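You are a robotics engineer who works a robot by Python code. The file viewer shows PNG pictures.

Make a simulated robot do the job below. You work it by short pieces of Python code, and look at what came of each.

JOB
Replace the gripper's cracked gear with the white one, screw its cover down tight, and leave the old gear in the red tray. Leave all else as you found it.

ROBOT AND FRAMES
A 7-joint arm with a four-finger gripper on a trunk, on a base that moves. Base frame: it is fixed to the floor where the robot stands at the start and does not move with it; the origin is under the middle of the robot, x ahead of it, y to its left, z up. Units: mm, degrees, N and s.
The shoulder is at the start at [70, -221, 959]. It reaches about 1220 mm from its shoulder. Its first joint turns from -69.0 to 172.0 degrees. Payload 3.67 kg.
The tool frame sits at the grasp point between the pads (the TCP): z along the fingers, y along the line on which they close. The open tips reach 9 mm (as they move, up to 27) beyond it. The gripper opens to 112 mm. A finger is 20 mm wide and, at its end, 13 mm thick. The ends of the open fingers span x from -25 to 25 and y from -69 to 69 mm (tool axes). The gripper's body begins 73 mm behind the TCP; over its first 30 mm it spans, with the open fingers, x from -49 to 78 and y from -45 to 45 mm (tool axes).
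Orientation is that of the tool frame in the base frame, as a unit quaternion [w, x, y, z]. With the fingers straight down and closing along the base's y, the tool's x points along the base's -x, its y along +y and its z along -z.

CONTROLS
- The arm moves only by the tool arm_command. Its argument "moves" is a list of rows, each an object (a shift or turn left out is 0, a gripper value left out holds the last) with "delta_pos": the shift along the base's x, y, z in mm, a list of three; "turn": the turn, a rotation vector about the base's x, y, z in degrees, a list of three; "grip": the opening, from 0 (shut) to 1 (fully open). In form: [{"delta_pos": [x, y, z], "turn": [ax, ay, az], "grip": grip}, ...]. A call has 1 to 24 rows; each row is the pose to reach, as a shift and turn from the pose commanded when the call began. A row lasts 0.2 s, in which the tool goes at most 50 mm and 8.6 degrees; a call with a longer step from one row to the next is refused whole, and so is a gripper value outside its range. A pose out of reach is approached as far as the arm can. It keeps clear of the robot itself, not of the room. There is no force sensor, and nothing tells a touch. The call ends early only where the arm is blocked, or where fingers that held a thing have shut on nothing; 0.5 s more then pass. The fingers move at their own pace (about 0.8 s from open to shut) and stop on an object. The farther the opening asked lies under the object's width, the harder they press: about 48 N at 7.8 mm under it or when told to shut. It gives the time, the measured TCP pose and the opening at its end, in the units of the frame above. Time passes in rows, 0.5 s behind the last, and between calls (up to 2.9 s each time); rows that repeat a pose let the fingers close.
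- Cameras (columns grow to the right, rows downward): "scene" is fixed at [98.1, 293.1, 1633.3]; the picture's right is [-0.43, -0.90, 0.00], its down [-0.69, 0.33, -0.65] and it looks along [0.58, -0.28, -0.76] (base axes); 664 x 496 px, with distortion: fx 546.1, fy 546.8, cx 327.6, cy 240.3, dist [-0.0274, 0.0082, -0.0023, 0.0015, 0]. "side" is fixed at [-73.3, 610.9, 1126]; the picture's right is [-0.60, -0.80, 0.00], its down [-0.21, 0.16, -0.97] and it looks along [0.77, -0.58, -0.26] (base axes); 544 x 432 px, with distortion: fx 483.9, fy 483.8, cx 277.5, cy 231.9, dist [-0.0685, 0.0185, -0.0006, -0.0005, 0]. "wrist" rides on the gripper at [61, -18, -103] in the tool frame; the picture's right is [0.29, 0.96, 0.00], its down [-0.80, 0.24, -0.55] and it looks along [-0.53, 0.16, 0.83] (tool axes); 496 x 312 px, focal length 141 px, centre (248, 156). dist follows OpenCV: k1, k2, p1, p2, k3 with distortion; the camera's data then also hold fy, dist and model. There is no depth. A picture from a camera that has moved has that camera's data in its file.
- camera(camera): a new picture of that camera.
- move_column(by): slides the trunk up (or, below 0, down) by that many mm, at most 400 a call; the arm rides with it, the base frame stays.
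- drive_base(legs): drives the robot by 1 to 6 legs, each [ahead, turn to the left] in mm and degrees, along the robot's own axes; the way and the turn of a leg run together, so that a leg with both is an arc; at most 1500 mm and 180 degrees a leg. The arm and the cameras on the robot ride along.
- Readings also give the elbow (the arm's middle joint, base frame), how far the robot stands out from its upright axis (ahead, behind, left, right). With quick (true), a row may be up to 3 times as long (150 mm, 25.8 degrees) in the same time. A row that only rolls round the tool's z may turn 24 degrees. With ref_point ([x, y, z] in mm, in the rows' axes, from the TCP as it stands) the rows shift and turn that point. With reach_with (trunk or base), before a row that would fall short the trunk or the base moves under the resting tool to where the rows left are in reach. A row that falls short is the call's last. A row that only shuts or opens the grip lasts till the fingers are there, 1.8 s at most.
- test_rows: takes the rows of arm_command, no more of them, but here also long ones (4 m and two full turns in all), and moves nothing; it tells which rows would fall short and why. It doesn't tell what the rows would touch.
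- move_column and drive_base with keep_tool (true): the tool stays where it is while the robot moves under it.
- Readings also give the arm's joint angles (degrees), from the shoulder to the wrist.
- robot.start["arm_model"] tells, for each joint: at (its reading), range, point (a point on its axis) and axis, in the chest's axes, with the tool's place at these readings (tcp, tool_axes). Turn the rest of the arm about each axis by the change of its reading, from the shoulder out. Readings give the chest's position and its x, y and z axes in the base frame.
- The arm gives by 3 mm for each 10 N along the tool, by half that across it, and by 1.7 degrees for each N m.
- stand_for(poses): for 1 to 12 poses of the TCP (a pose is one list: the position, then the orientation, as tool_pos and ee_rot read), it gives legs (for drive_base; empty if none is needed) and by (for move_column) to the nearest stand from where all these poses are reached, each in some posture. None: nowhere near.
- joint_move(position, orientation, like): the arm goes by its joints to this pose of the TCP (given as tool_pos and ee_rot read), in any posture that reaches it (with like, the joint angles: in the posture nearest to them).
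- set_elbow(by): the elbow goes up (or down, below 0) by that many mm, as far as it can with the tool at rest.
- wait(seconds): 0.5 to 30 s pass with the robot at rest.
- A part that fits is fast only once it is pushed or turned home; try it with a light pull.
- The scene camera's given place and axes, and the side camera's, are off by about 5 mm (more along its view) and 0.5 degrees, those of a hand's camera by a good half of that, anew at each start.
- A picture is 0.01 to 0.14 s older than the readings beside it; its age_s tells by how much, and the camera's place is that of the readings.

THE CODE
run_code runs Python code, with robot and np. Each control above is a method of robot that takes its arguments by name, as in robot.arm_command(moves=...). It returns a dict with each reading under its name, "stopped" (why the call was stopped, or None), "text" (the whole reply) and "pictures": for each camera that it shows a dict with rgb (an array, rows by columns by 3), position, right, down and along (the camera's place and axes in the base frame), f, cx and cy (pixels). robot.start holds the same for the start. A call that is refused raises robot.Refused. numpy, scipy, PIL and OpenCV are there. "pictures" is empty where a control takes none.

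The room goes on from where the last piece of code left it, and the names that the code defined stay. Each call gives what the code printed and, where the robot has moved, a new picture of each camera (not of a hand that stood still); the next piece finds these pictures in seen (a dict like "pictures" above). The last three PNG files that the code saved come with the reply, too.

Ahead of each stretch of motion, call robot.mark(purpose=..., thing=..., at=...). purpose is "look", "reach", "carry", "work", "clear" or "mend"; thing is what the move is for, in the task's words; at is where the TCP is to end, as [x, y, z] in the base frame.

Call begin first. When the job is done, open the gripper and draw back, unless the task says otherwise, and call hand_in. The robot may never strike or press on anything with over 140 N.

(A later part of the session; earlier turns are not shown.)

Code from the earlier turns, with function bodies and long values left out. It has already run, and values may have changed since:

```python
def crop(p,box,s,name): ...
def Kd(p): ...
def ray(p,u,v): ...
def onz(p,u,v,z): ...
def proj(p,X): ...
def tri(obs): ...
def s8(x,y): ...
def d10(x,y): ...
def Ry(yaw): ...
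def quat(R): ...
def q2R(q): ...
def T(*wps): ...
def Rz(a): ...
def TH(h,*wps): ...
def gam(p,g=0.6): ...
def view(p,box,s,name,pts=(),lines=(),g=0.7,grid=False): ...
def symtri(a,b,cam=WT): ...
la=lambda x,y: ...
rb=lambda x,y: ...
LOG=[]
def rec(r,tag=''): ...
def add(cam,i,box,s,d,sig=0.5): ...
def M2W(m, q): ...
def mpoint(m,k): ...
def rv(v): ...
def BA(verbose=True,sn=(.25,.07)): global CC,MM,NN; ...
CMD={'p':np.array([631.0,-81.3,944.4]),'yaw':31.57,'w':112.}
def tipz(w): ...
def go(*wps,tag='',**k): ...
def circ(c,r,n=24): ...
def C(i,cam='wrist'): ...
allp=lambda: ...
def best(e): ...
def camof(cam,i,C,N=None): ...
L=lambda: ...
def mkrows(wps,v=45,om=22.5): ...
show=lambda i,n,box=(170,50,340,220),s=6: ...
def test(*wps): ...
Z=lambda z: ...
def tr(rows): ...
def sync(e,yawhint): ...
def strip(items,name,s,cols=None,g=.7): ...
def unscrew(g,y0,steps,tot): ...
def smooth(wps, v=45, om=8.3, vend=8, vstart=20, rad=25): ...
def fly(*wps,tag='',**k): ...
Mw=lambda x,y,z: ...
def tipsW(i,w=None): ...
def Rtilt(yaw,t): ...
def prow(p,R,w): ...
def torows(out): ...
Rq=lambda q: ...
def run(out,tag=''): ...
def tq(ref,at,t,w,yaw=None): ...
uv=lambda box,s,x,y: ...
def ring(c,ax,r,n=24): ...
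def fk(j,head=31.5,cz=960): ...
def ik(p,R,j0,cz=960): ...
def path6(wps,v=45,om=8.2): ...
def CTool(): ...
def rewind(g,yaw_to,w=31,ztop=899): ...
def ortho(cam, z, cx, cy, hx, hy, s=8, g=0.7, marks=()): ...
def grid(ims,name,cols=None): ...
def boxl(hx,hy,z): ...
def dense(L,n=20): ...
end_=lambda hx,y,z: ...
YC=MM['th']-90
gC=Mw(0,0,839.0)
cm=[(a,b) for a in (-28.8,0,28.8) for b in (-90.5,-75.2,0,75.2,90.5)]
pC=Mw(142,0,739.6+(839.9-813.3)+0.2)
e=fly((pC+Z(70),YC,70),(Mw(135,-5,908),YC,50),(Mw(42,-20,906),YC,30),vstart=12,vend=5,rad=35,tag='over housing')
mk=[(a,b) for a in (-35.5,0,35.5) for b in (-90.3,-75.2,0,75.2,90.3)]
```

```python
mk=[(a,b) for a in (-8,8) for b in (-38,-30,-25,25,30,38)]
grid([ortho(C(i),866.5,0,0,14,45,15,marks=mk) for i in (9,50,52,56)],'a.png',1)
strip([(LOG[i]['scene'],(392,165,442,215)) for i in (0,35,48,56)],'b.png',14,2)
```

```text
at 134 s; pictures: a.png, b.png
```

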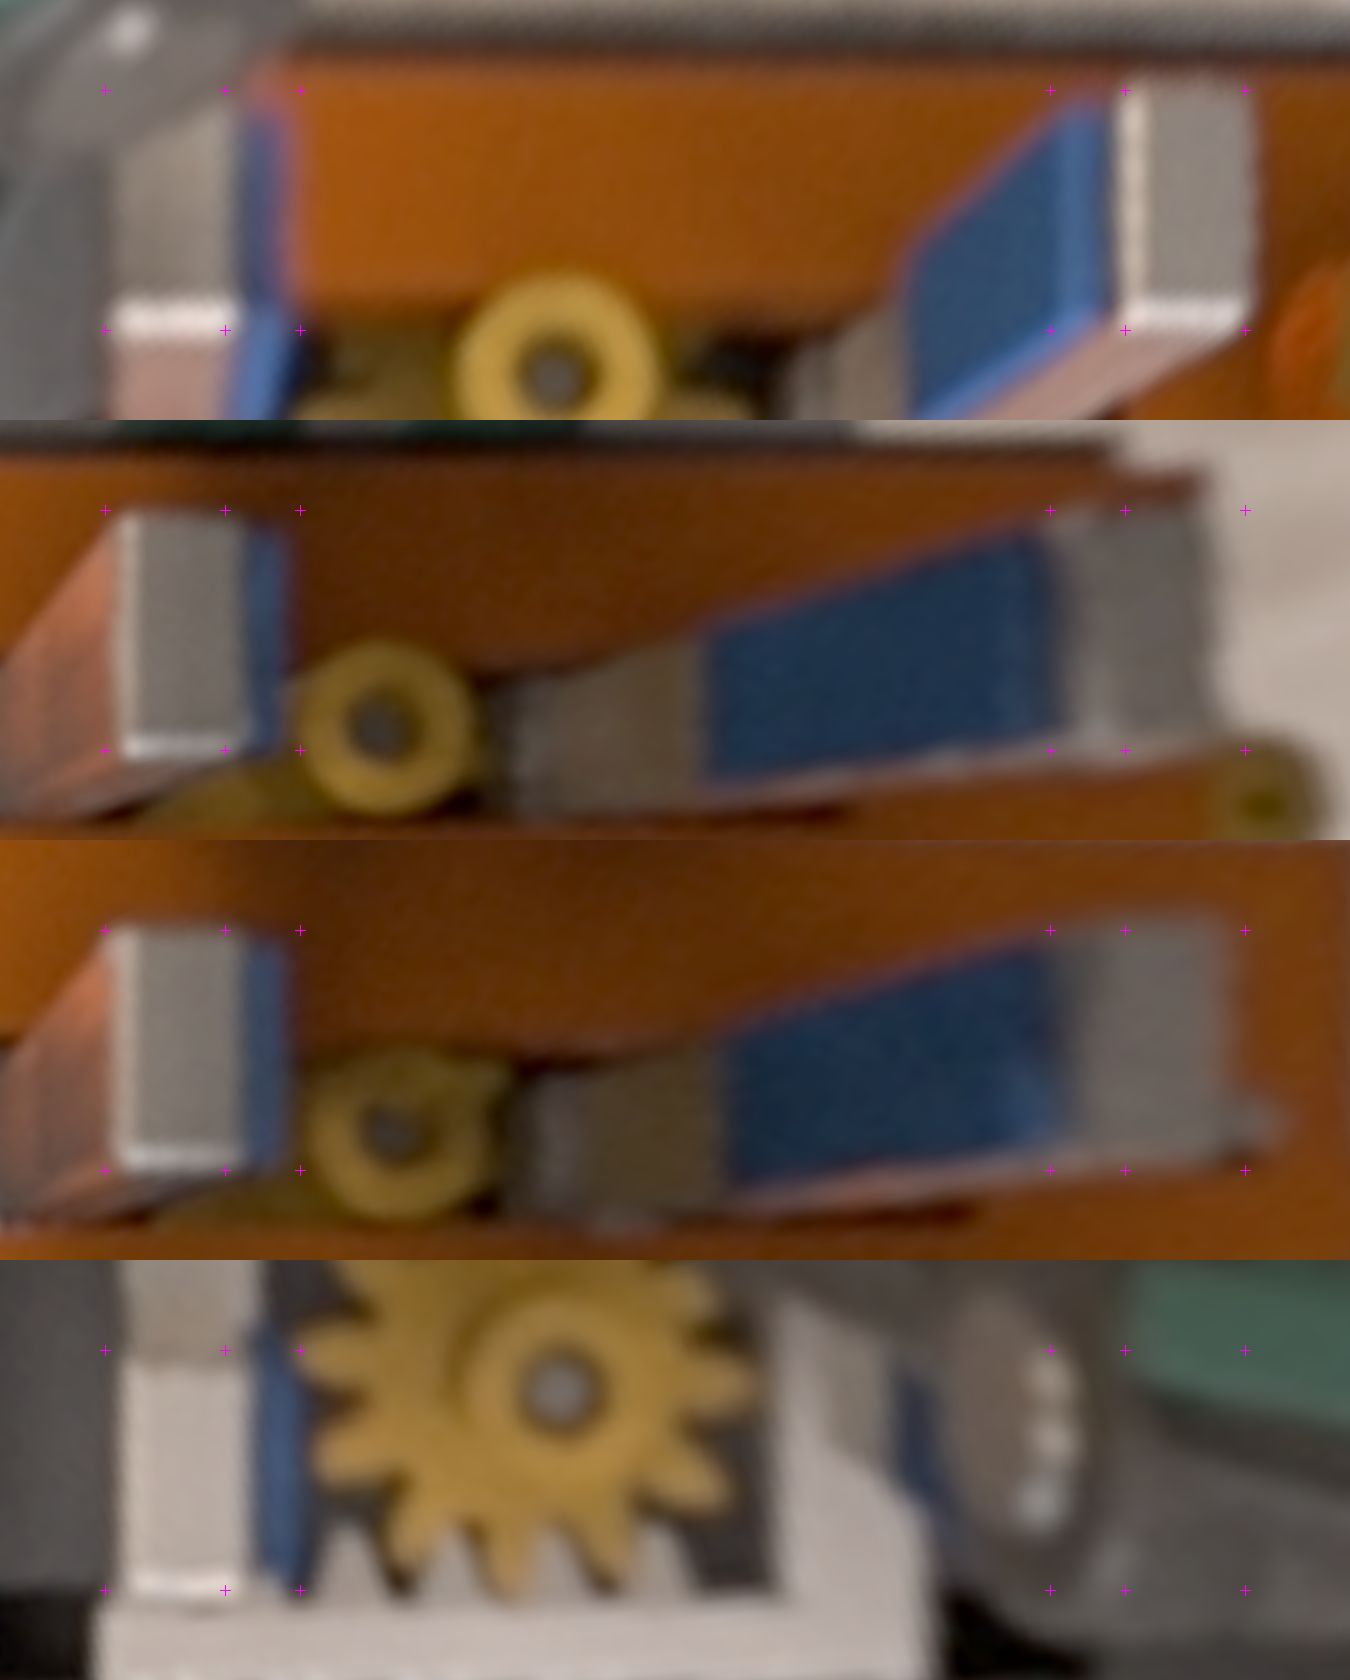

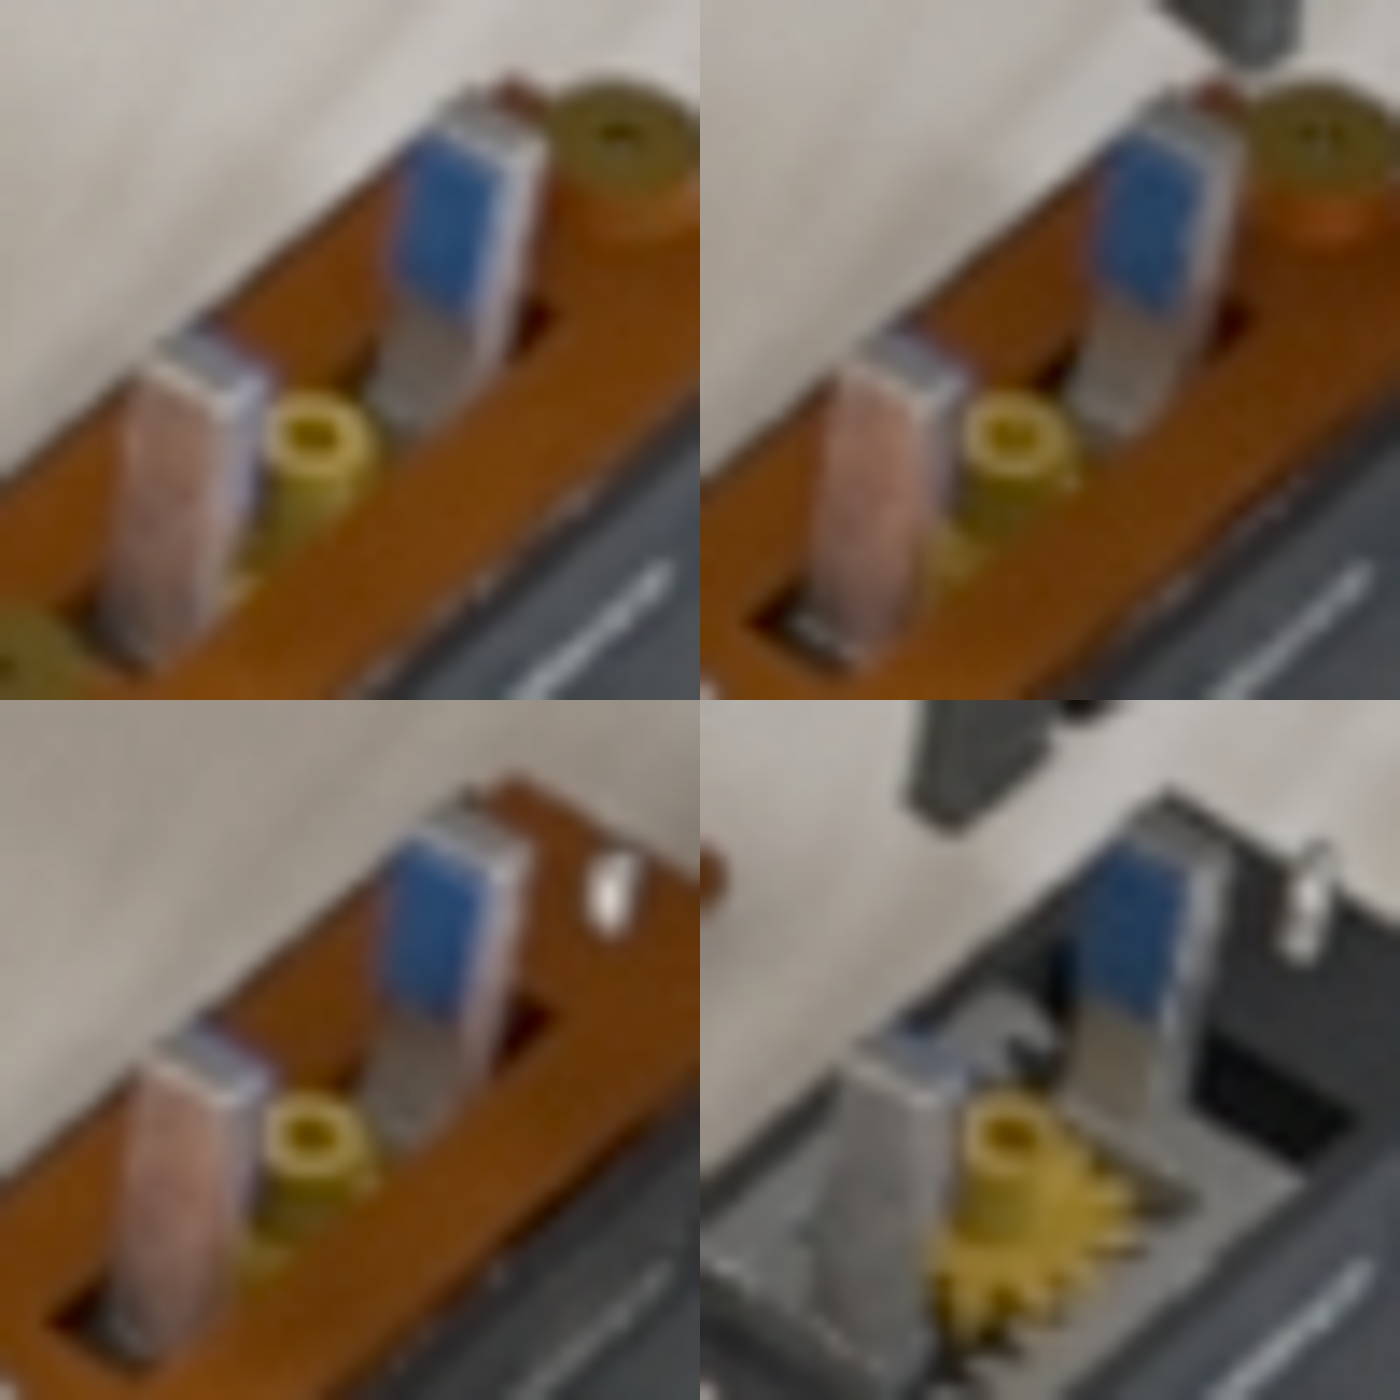

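```python
gJ=Mw(0,14,878)
robot.mark(purpose='reach',thing="the gripper's left jaw",at=[float(a) for a in gJ])
e=fly((gJ+Z(27),YC,28),(gJ,YC,28),vstart=15,vend=2,rad=12,tag='around jaw L')
def toM(p): return (np.array(p)-[MM['cx'],MM['cy'],0])@Rz(MM['th'])
print(toM(e['p']))
jm=[(a,b) for a in (-8,8) for b in (-38,-30,-25,25,30,38)];hm=[(a,b) for a in (-35.5,0,35.5) for b in (-90.3,-75.2,0,75.2,90.3)]
grid([ortho(C(-1),866.5,0,0,20,45,15,marks=jm)],'a.png',1);grid([ortho(C(-1),813.2,0,0,45,100,7,marks=hm)],'b.png',1)
```

```text
57 around jaw L t 134.8 cmd [ 726.52 -190.41  878.    -68.54   28.  ] | dp [ 0.28 -1.25 -0.14] (read [ 0.58 -1.99  0.5 ] ) dr [0.08 0.01 0.06] w 28.8 j [136.9, 90.8, 60.1, 119.4, 98.0, 105.0, -50.1]
[ -0.19  12.73 877.86]
at 135 s; pictures: scene, wrist, side, a.png, b.png
```

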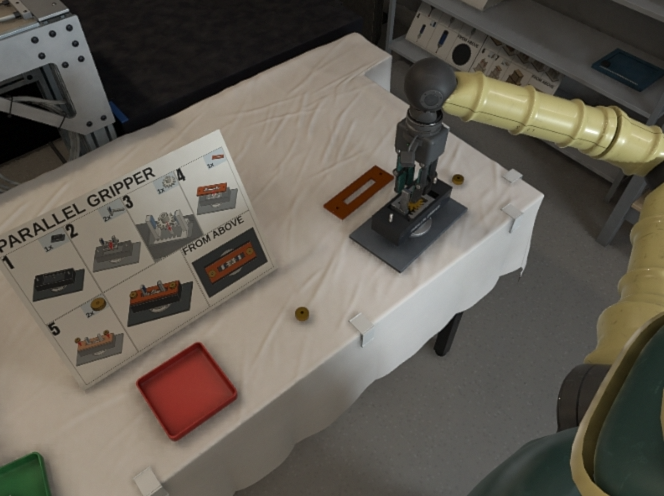

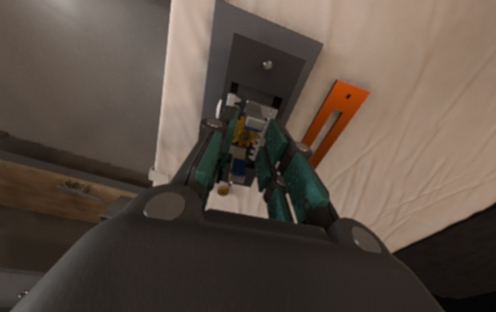

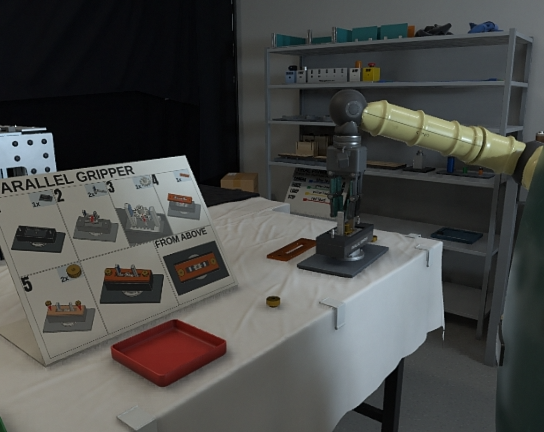

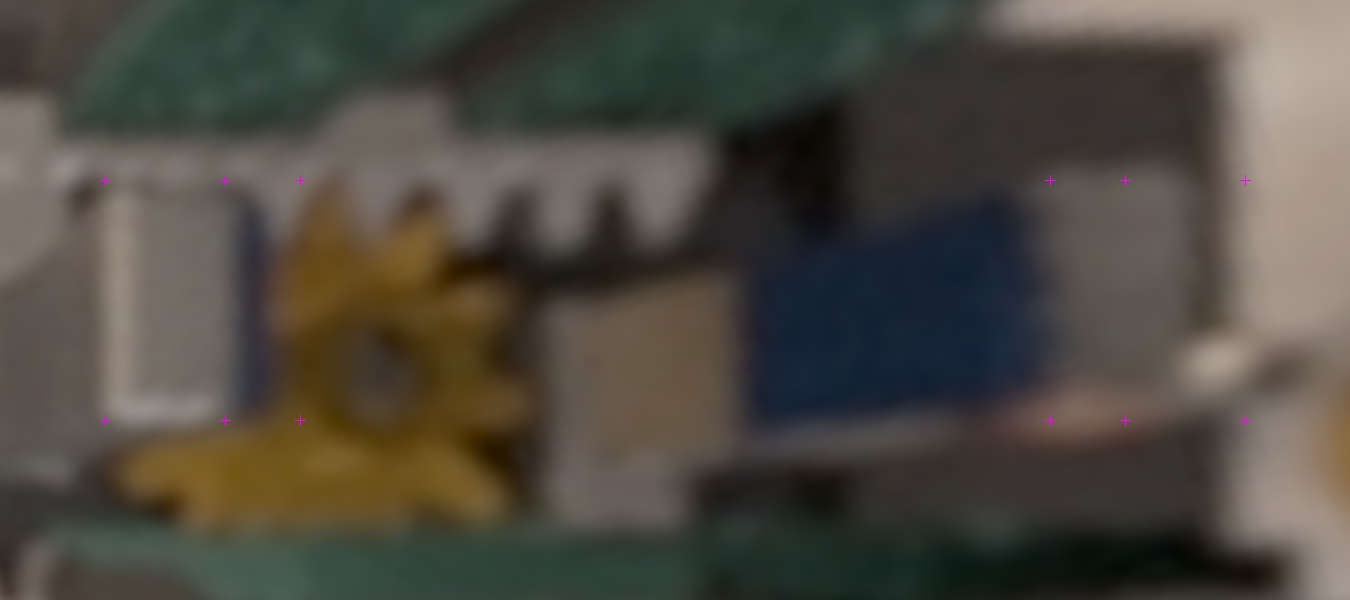

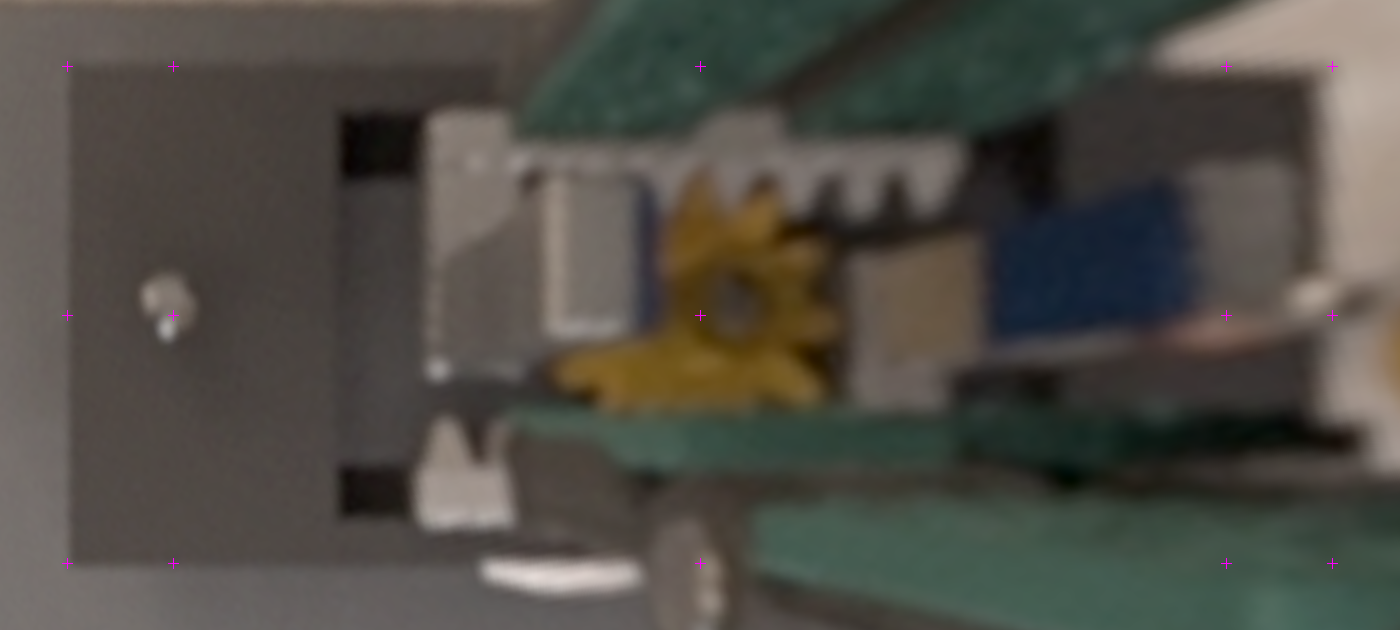

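```python
ey=Rz(MM['th'])[:,1];ex=Rz(MM['th'])[:,0]
robot.mark(purpose='work',thing="the gripper's left jaw",at=[float(a) for a in gJ+3*ey])
e=go((gJ,YC,14),(gJ+3*ey,YC,14,1.6),tag='jaw slid')
print(toM(e['p']))
grid([ortho(C(-1),866.5,0,0,20,45,15,marks=jm)],'a.png',1);grid([ortho(C(-1),813.2,0,0,45,100,7,marks=hm)],'b.png',1)
```

```text
58 jaw slid t 136.1 cmd [ 725.42 -187.62  878.    -68.54   14.  ] | dp [-0.42 -0.32  0.93] (read [ 0.28 -0.38  0.6 ] ) dr [0.16 0.   0.06] w 15.9 j [136.8, 90.5, 60.0, 119.7, 98.2, 104.7, -49.6]
[ -0.51  16.85 878.93]
at 136 s; pictures: scene, wrist, side, a.png, b.png
```

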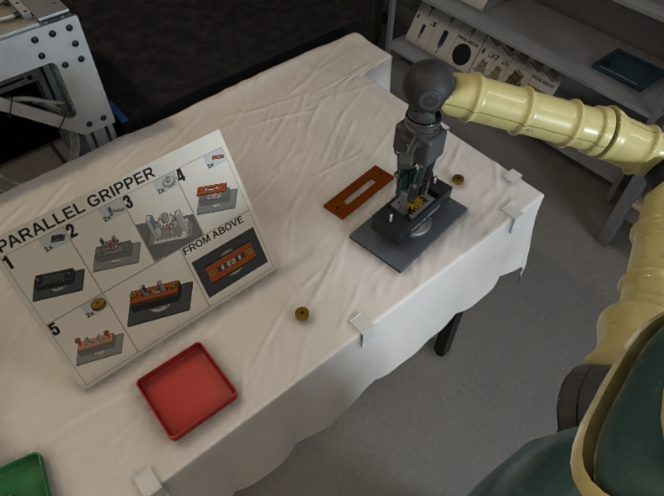

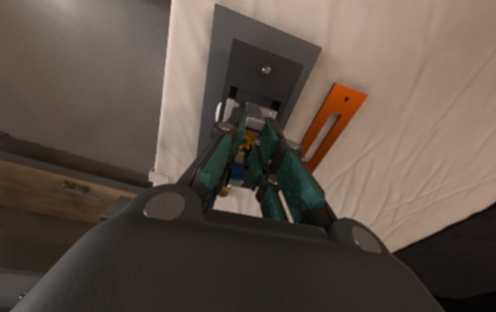

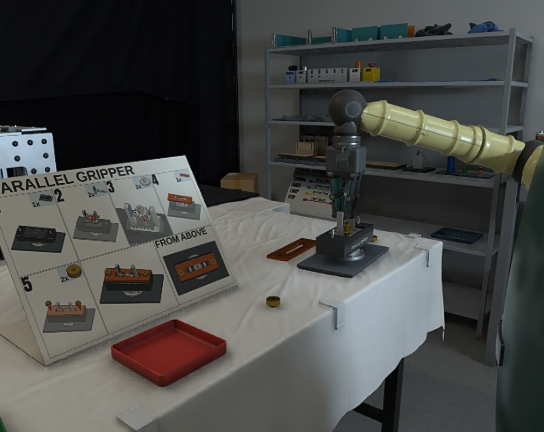

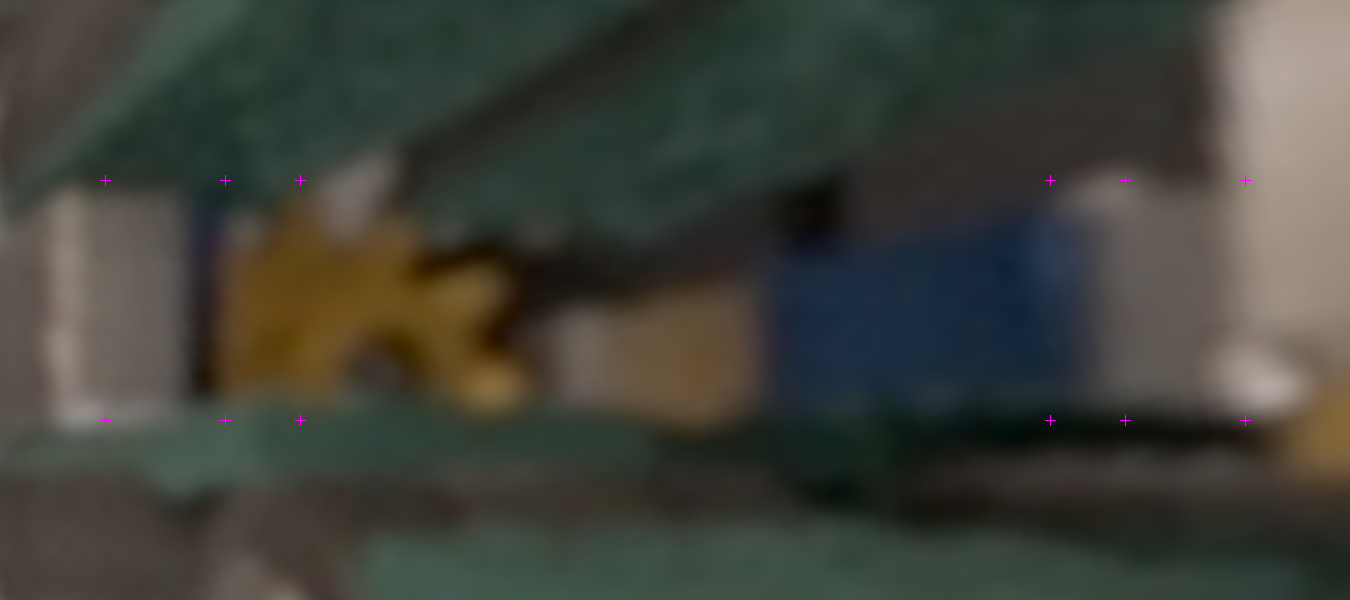

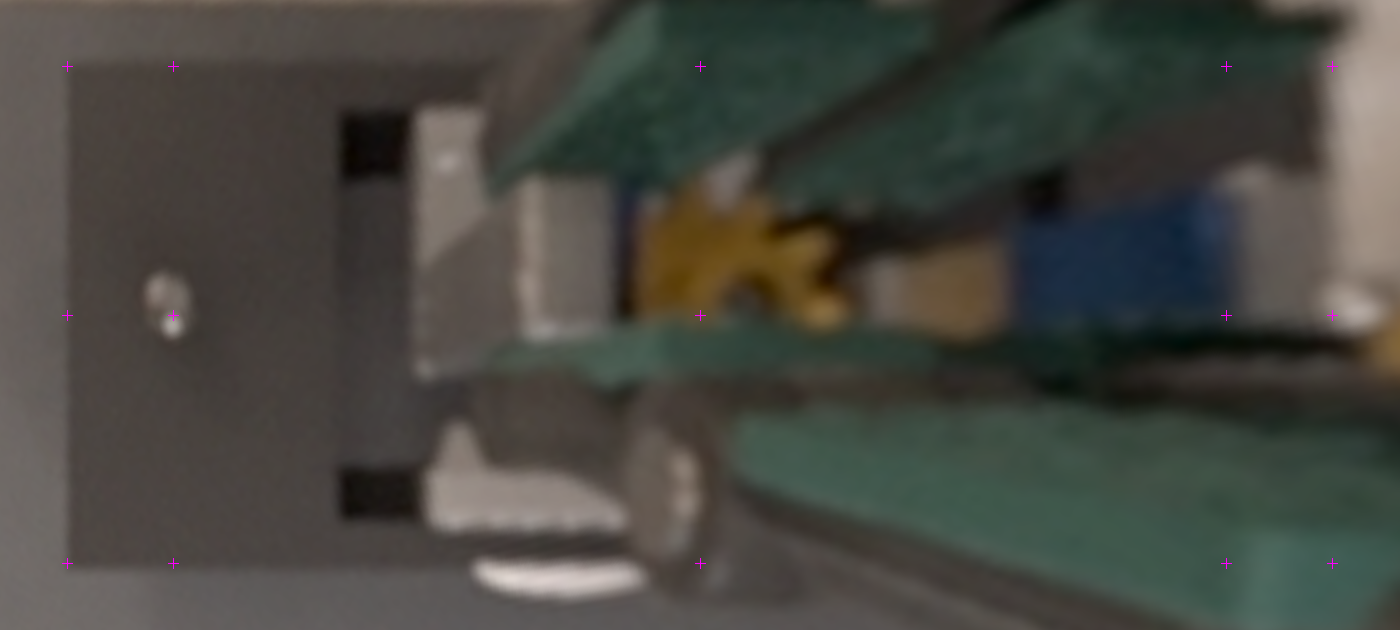

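```python
e=go((gJ+5*ey,YC,14),(gJ+5*ey,YC,14),(gJ+5*ey,YC,28),tag='jaw released')
gH=Mw(0,0,842.5)
robot.mark(purpose='reach',thing="the cracked gear",at=[float(a) for a in gH])
e=fly((gH+Z(14),YC,28),(gH,YC,28),vstart=15,vend=2,rad=12,tag='around hub')
print(toM(e['p']))
grid([ortho(C(i),866.5,0,0,14,45,15,marks=jm) for i in (-2,-1)],'a.png',1);grid([ortho(C(i),813.2,0,0,40,100,7,marks=hm) for i in (-2,-1)],'b.png',1)
```

```text
59 jaw released t 137.0 cmd [ 724.69 -185.76  878.    -68.54   28.  ] | dp [-1.07  0.75 -0.71] (read [-1.49  0.76 -0.3 ] ) dr [0.13 0.   0.1 ] w 27.7 j [136.8, 90.4, 59.9, 119.8, 98.3, 104.5, -49.4]
60 around hub t 138.1 cmd [ 731.64 -203.44  842.5   -68.54   28.  ] | dp [0.44 0.31 0.66] (read [0.36 0.44 0.3 ] ) dr [ 0.11 -0.02  0.08] w 27.7 j [135.4, 92.9, 58.2, 119.7, 95.0, 102.8, -52.0]
[  0.52   0.13 843.16]
at 138 s; pictures: scene, wrist, side, a.png, b.png
```

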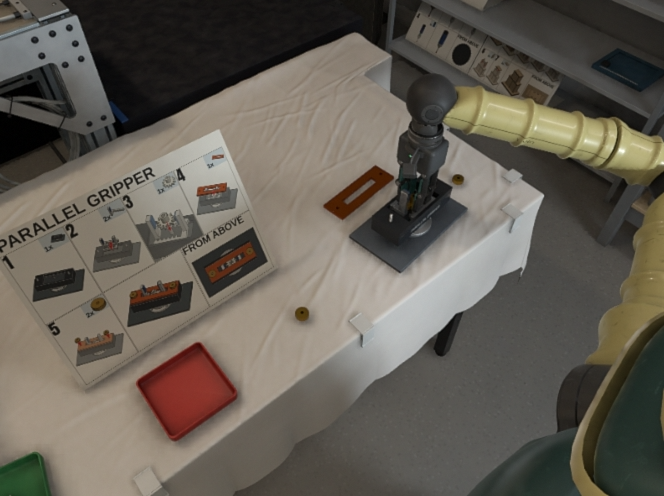

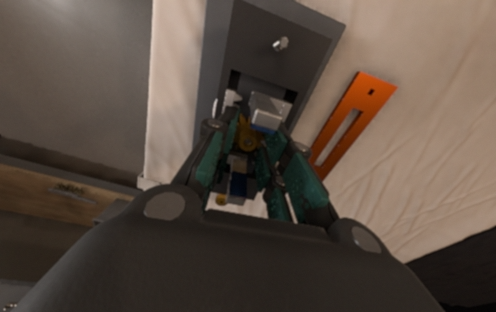

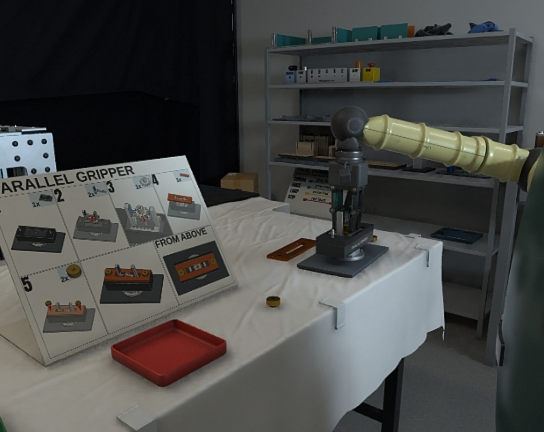

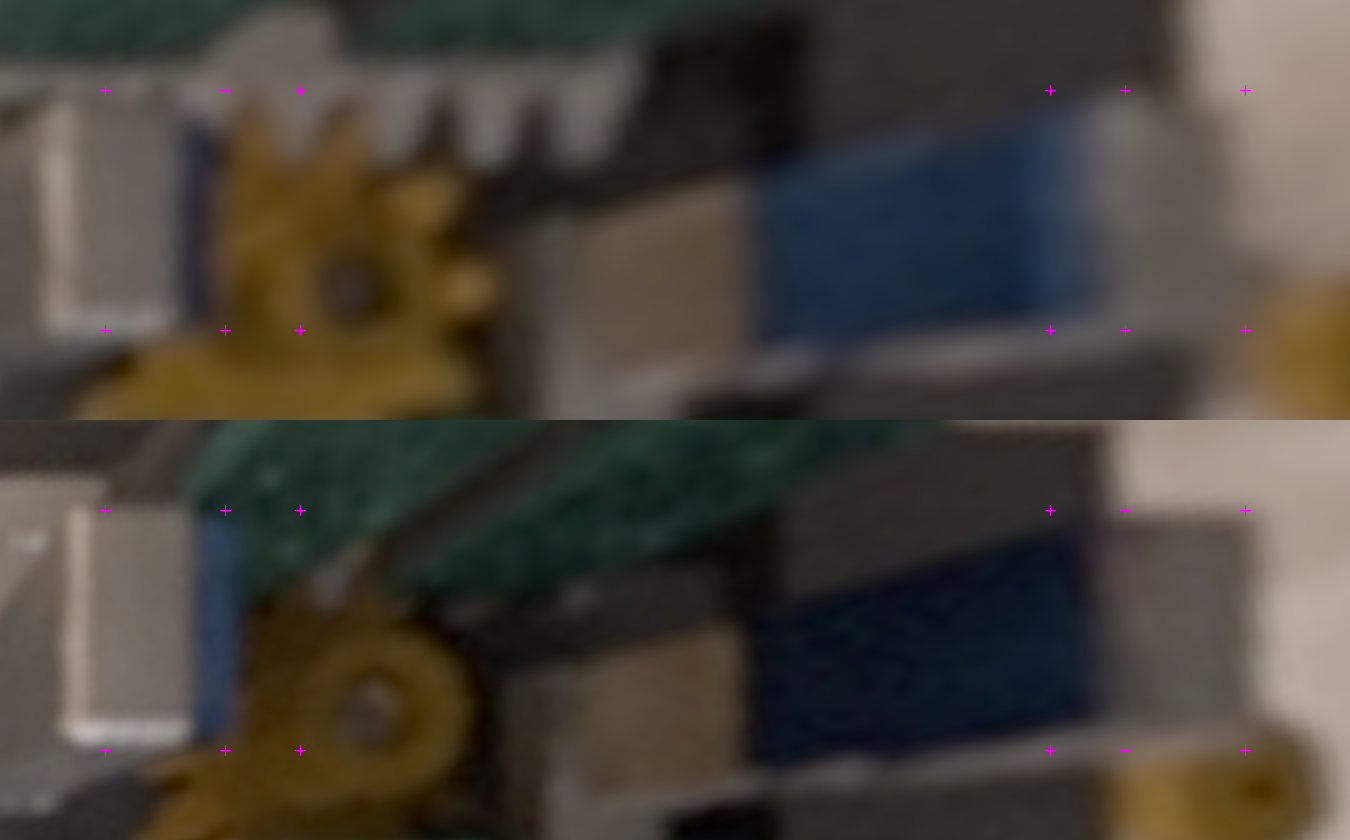

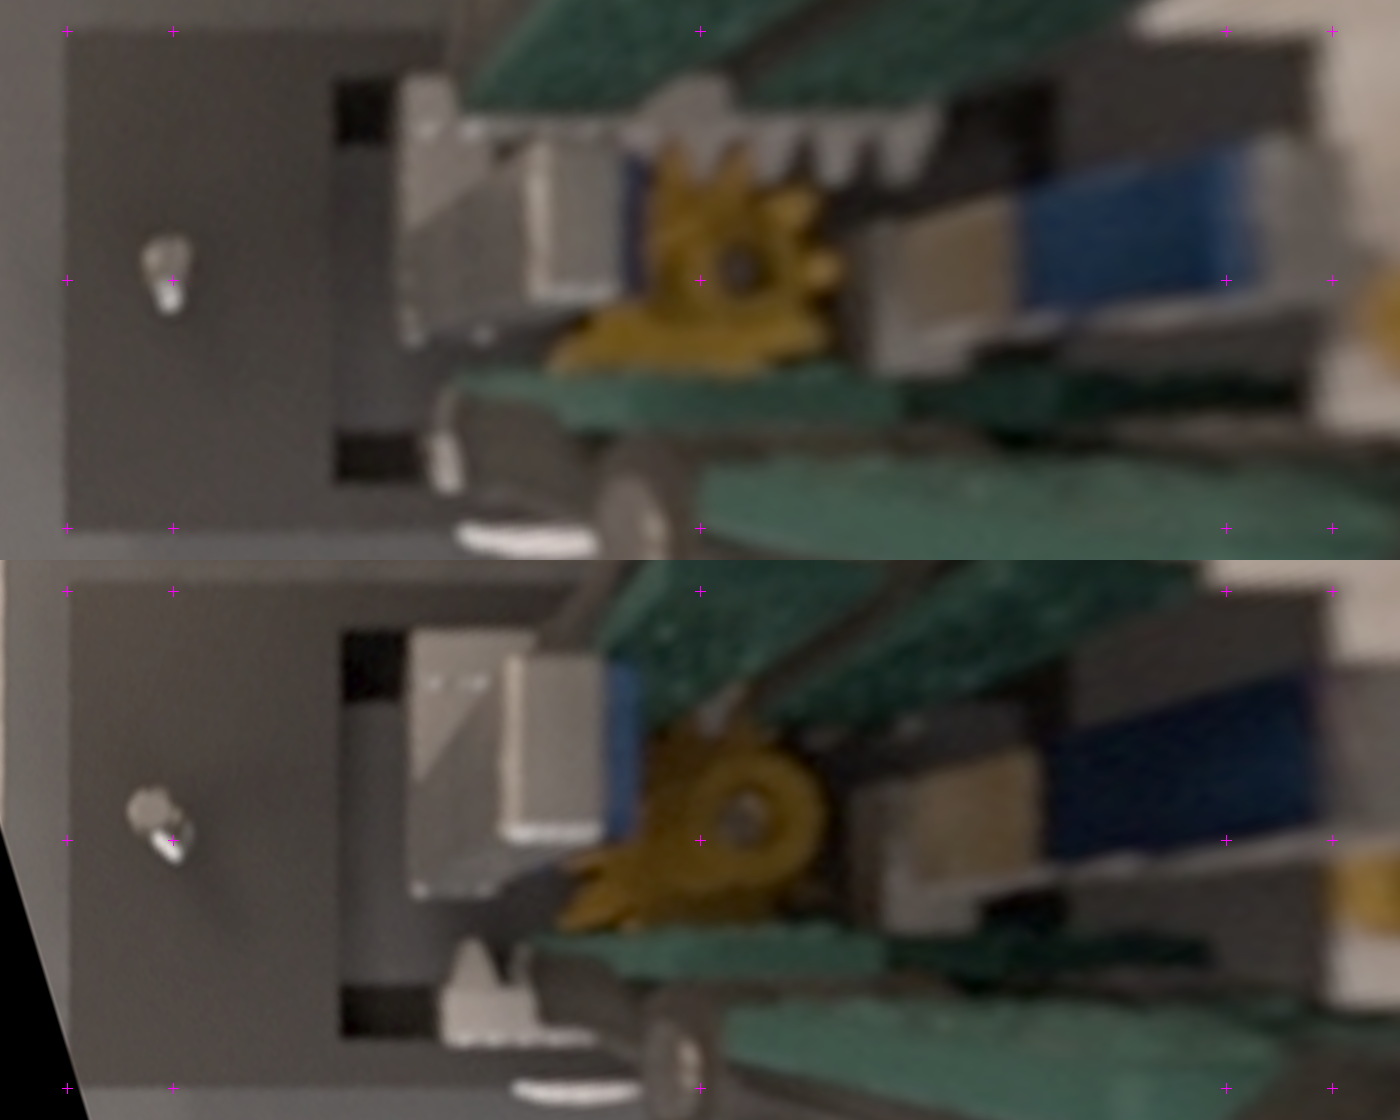

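```python
e=go((gH,YC,10),tag='grip hub')
assert 11.5<e['w']<15.5
robot.mark(purpose='carry',thing="the cracked gear",at=[560,340,775])
e=go((gH,YC+4.5,10),(gH,YC+4.5,10),(gH+Z(1),YC+2.2,10),(gH+Z(13),YC+2.2,10,3),tag='gear up 13')
print(toM(e['p']))
grid([ortho(C(i),813.2,0,0,40,100,7,marks=hm) for i in (-2,-1)],'a.png',1)
strip([(LOG[i]['side'],(315,195,375,255)) for i in (-2,-1)],'b.png',12)
```

```text
61 grip hub t 138.6 cmd [ 731.64 -203.44  842.5   -68.54   10.  ] | dp [0.75 0.21 1.02] (read [0.76 0.34 0.7 ] ) dr [0.17 0.03 0.08] w 11.3 j [135.4, 92.9, 58.2, 119.6, 95.1, 102.7, -52.1]
Traceback (most recent call last):
  File "code64", line 3, in <module>
    assert 11.5<e['w']<15.5
           ^^^^^^^^^^^^^^^^
AssertionError
at 139 s; pictures: scene, wrist, side
```

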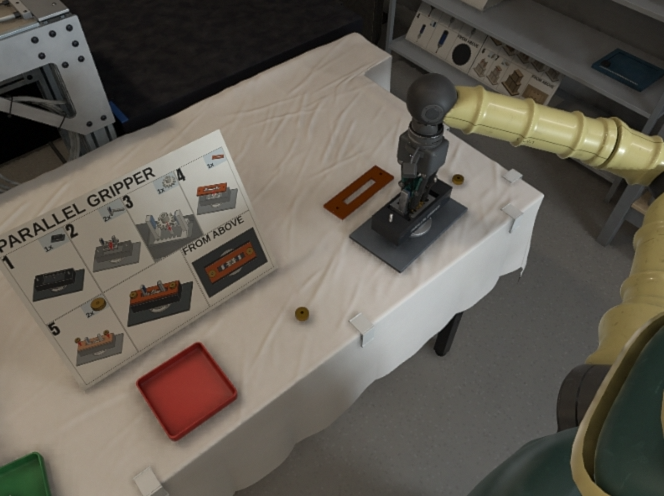

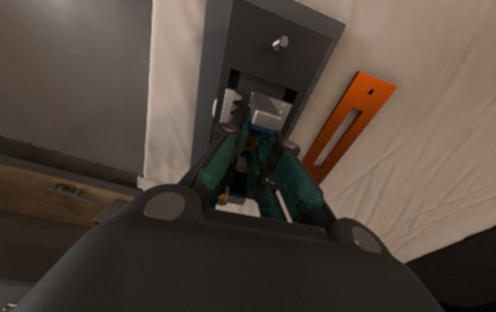

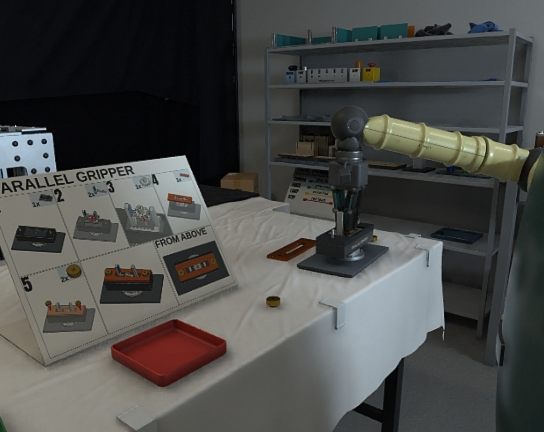

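```python
robot.mark(purpose='carry',thing="the cracked gear",at=[560,340,775])
g2=gH-.4*ex
e=go((gH,YC,6.8),(g2,YC+4.5,6.8),(g2,YC+4.5,6.8),(g2+Z(1),YC+2.2,6.8),(g2+Z(13),YC+2.2,6.8,3),tag='gear up 13')
print(toM(e['p']))
grid([ortho(C(i),813.2,0,0,40,100,7,marks=hm,g=.5) for i in (-2,-1)],'a.png',1)
strip([(LOG[i]['side'],(315,195,375,255)) for i in (-2,-1)],'b.png',12)
```

```text
62 gear up 13 t 140.8 cmd [ 731.27 -203.58  855.5   -66.34    6.8 ] | dp [-0.49 -0.51 -0.61] (read [-0.67 -0.02 -0.1 ] ) dr [ 0.19 -0.05 -0.1 ] w 11.3 j [136.1, 92.6, 58.8, 119.4, 95.9, 103.8, -53.9]
[ -1.04  -0.3  854.89]
at 141 s; pictures: scene, wrist, side, a.png, b.png
```

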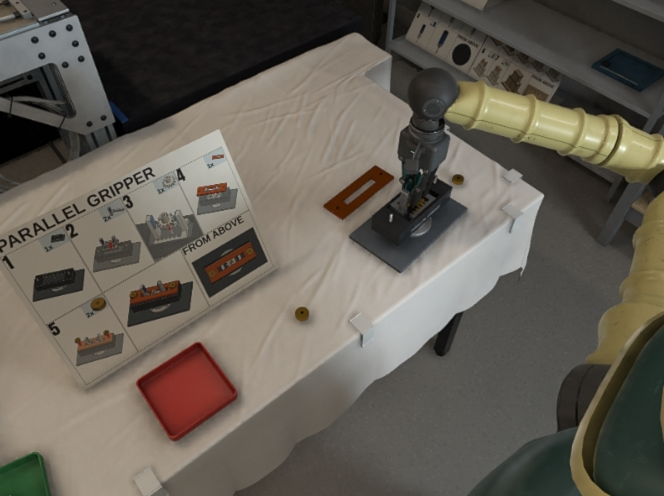

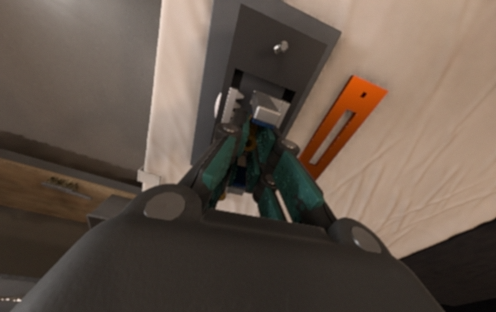

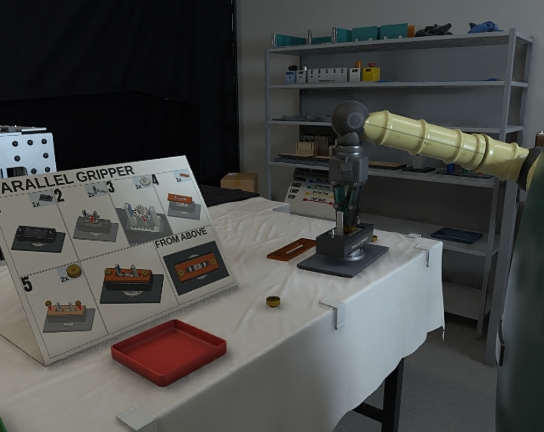

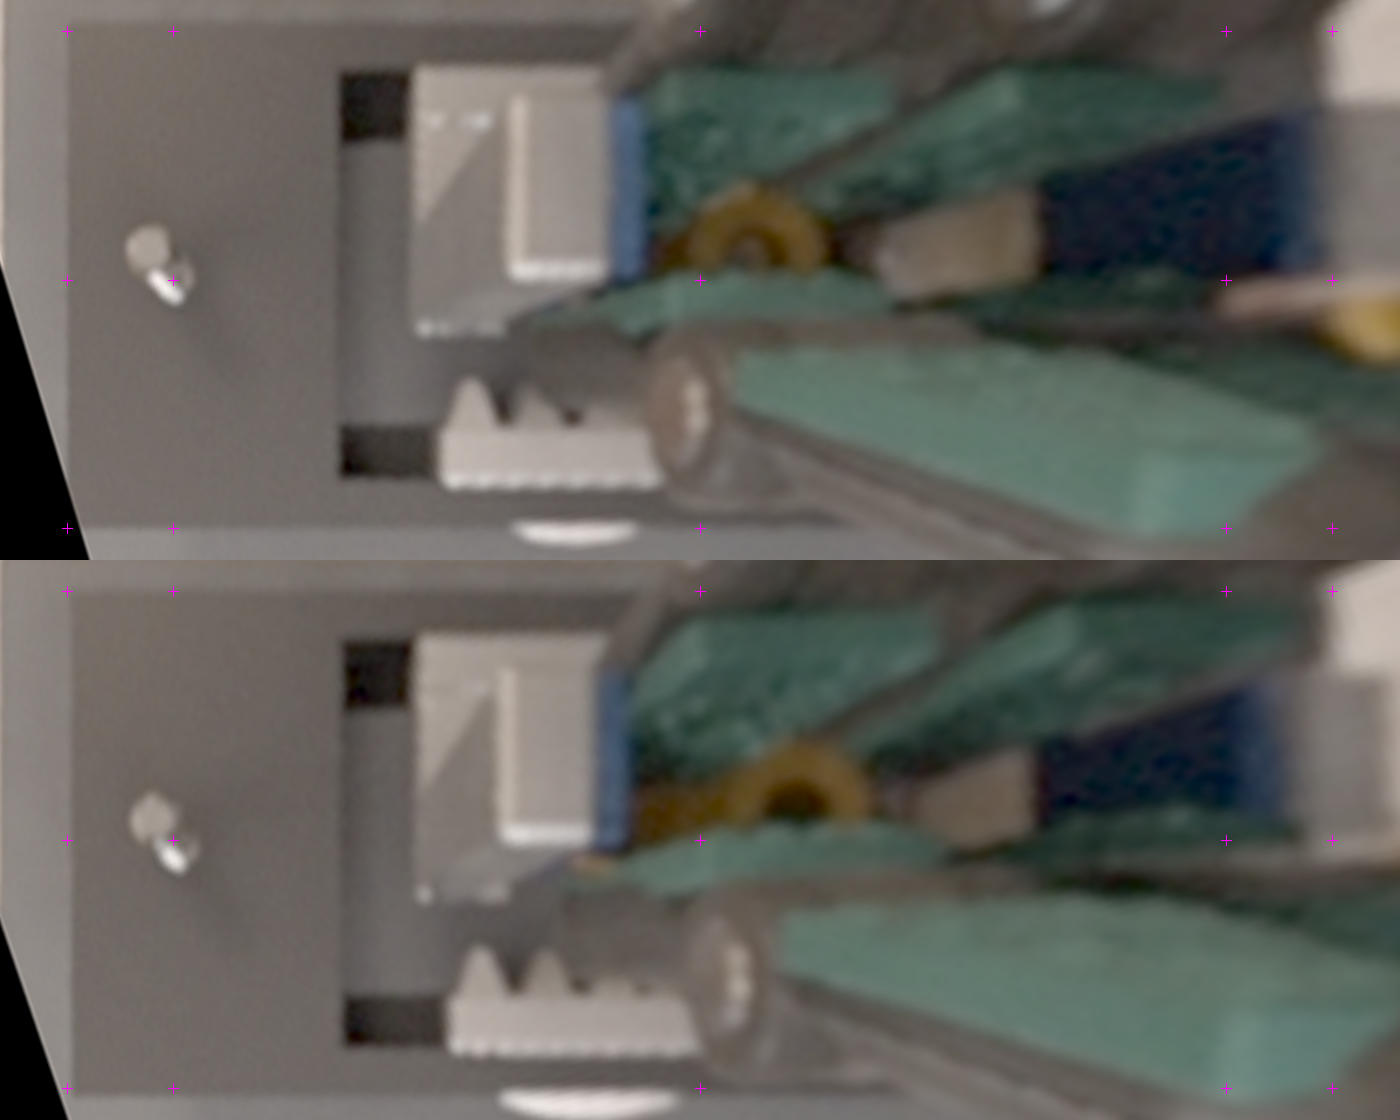

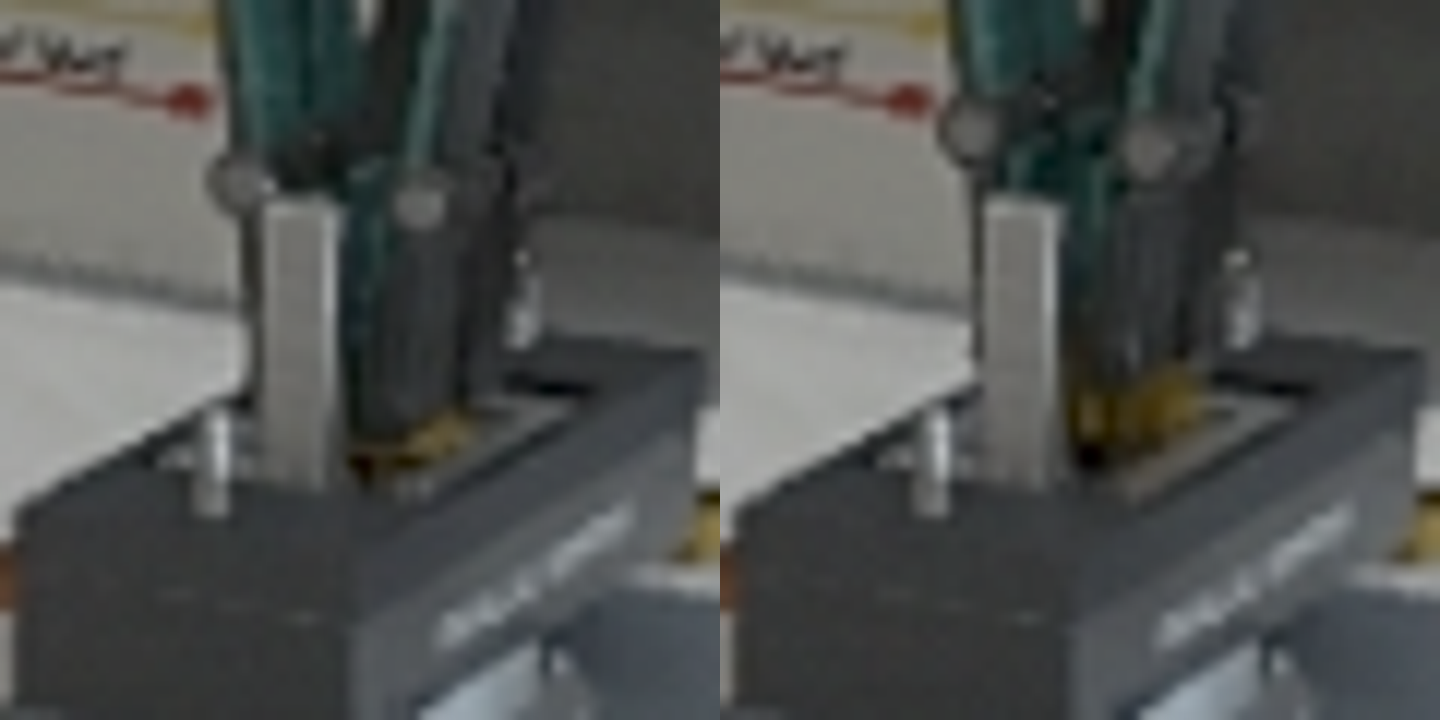

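```python
rows=mkrows([(gH+Z(31),YC+1,6.8,4.5),(gH+Z(70),YC,6.8,13),(Mw(8,2,922),YC,6.8),(Mw(32,8,924),YC,6.8),(Mw(46,14,924),YC,6.8)])
e=run(rows,'gear out')
grid([ortho(C(-1),813.2,0,0,40,100,7,marks=hm)],'a.png',1)
strip([(LOG[-1]['scene'],(385,150,455,235)),(LOG[-1]['side'],(305,175,375,260))],'b.png',11)
rt=[onz(C(0,'scene'),u,v,z) for u,v,z in ((197.5,342.3,758),(236.7,391.9,758),(136.3,382.7,758),(172,438,758))];print(np.array(rt),np.mean(rt,0))
for k,a,b in [('tray far right',(990/5,330+64/5),(875/5,150+850/5)),('tray near right',(1186/5,330+312/5),(1128/5,150+952/5)),('tray far left',(684/5,330+266/5),(557/5,150+990/5)),('sheet BL',(428/5,330+308/5),(228/5,150+1075/5)),('sheet BR',(1108/4,120+598/4),(1192/5,150+670/5)),('sheet TR',(876/4,120+38/4),(926/5,150+27/5))]:
    print(k,tri([(C(0,'scene'),a[0]-.5,a[1]-.5),(C(0,'side'),b[0]-.5,b[1]-.5)]))
view(C(33),(150,0,270,100),10,'c.png')
```

```text
63 gear out t 143.5 cmd [ 769.33 -173.58  924.    -68.54    6.8 ] | dp [-0.1  -0.88 -0.23] (read [ 0.07 -1.22  0.4 ] ) dr [-0.31  0.21  0.22] w 11.3 j [137.9, 84.1, 60.1, 111.9, 101.0, 105.1, -52.1]
[[637.55 297.44 758.  ]
 [517.36 265.2  758.  ]
 [606.7  416.24 758.  ]
 [487.12 386.18 758.  ]] [562.18 341.27 758.  ]
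tray far right (array([636. , 296.7, 759.4]), [np.float64(0.9), np.float64(0.9)])
tray near right (array([516.3, 266.1, 761.8]), [np.float64(1.0), np.float64(1.0)])
tray far left (array([606.6, 416. , 757.9]), [np.float64(0.2), np.float64(0.2)])
sheet BL (array([638.5, 504.6, 743.2]), [np.float64(1.8), np.float64(1.8)])
sheet BR (array([737.5, 103.6, 746.8]), [np.float64(0.1), np.float64(0.1)])
sheet TR (array([ 887.8,  136.2, 1004.1]), [np.float64(0.4), np.float64(0.4)])
at 143 s; pictures: scene, wrist, side, a.png, b.png, c.png
```

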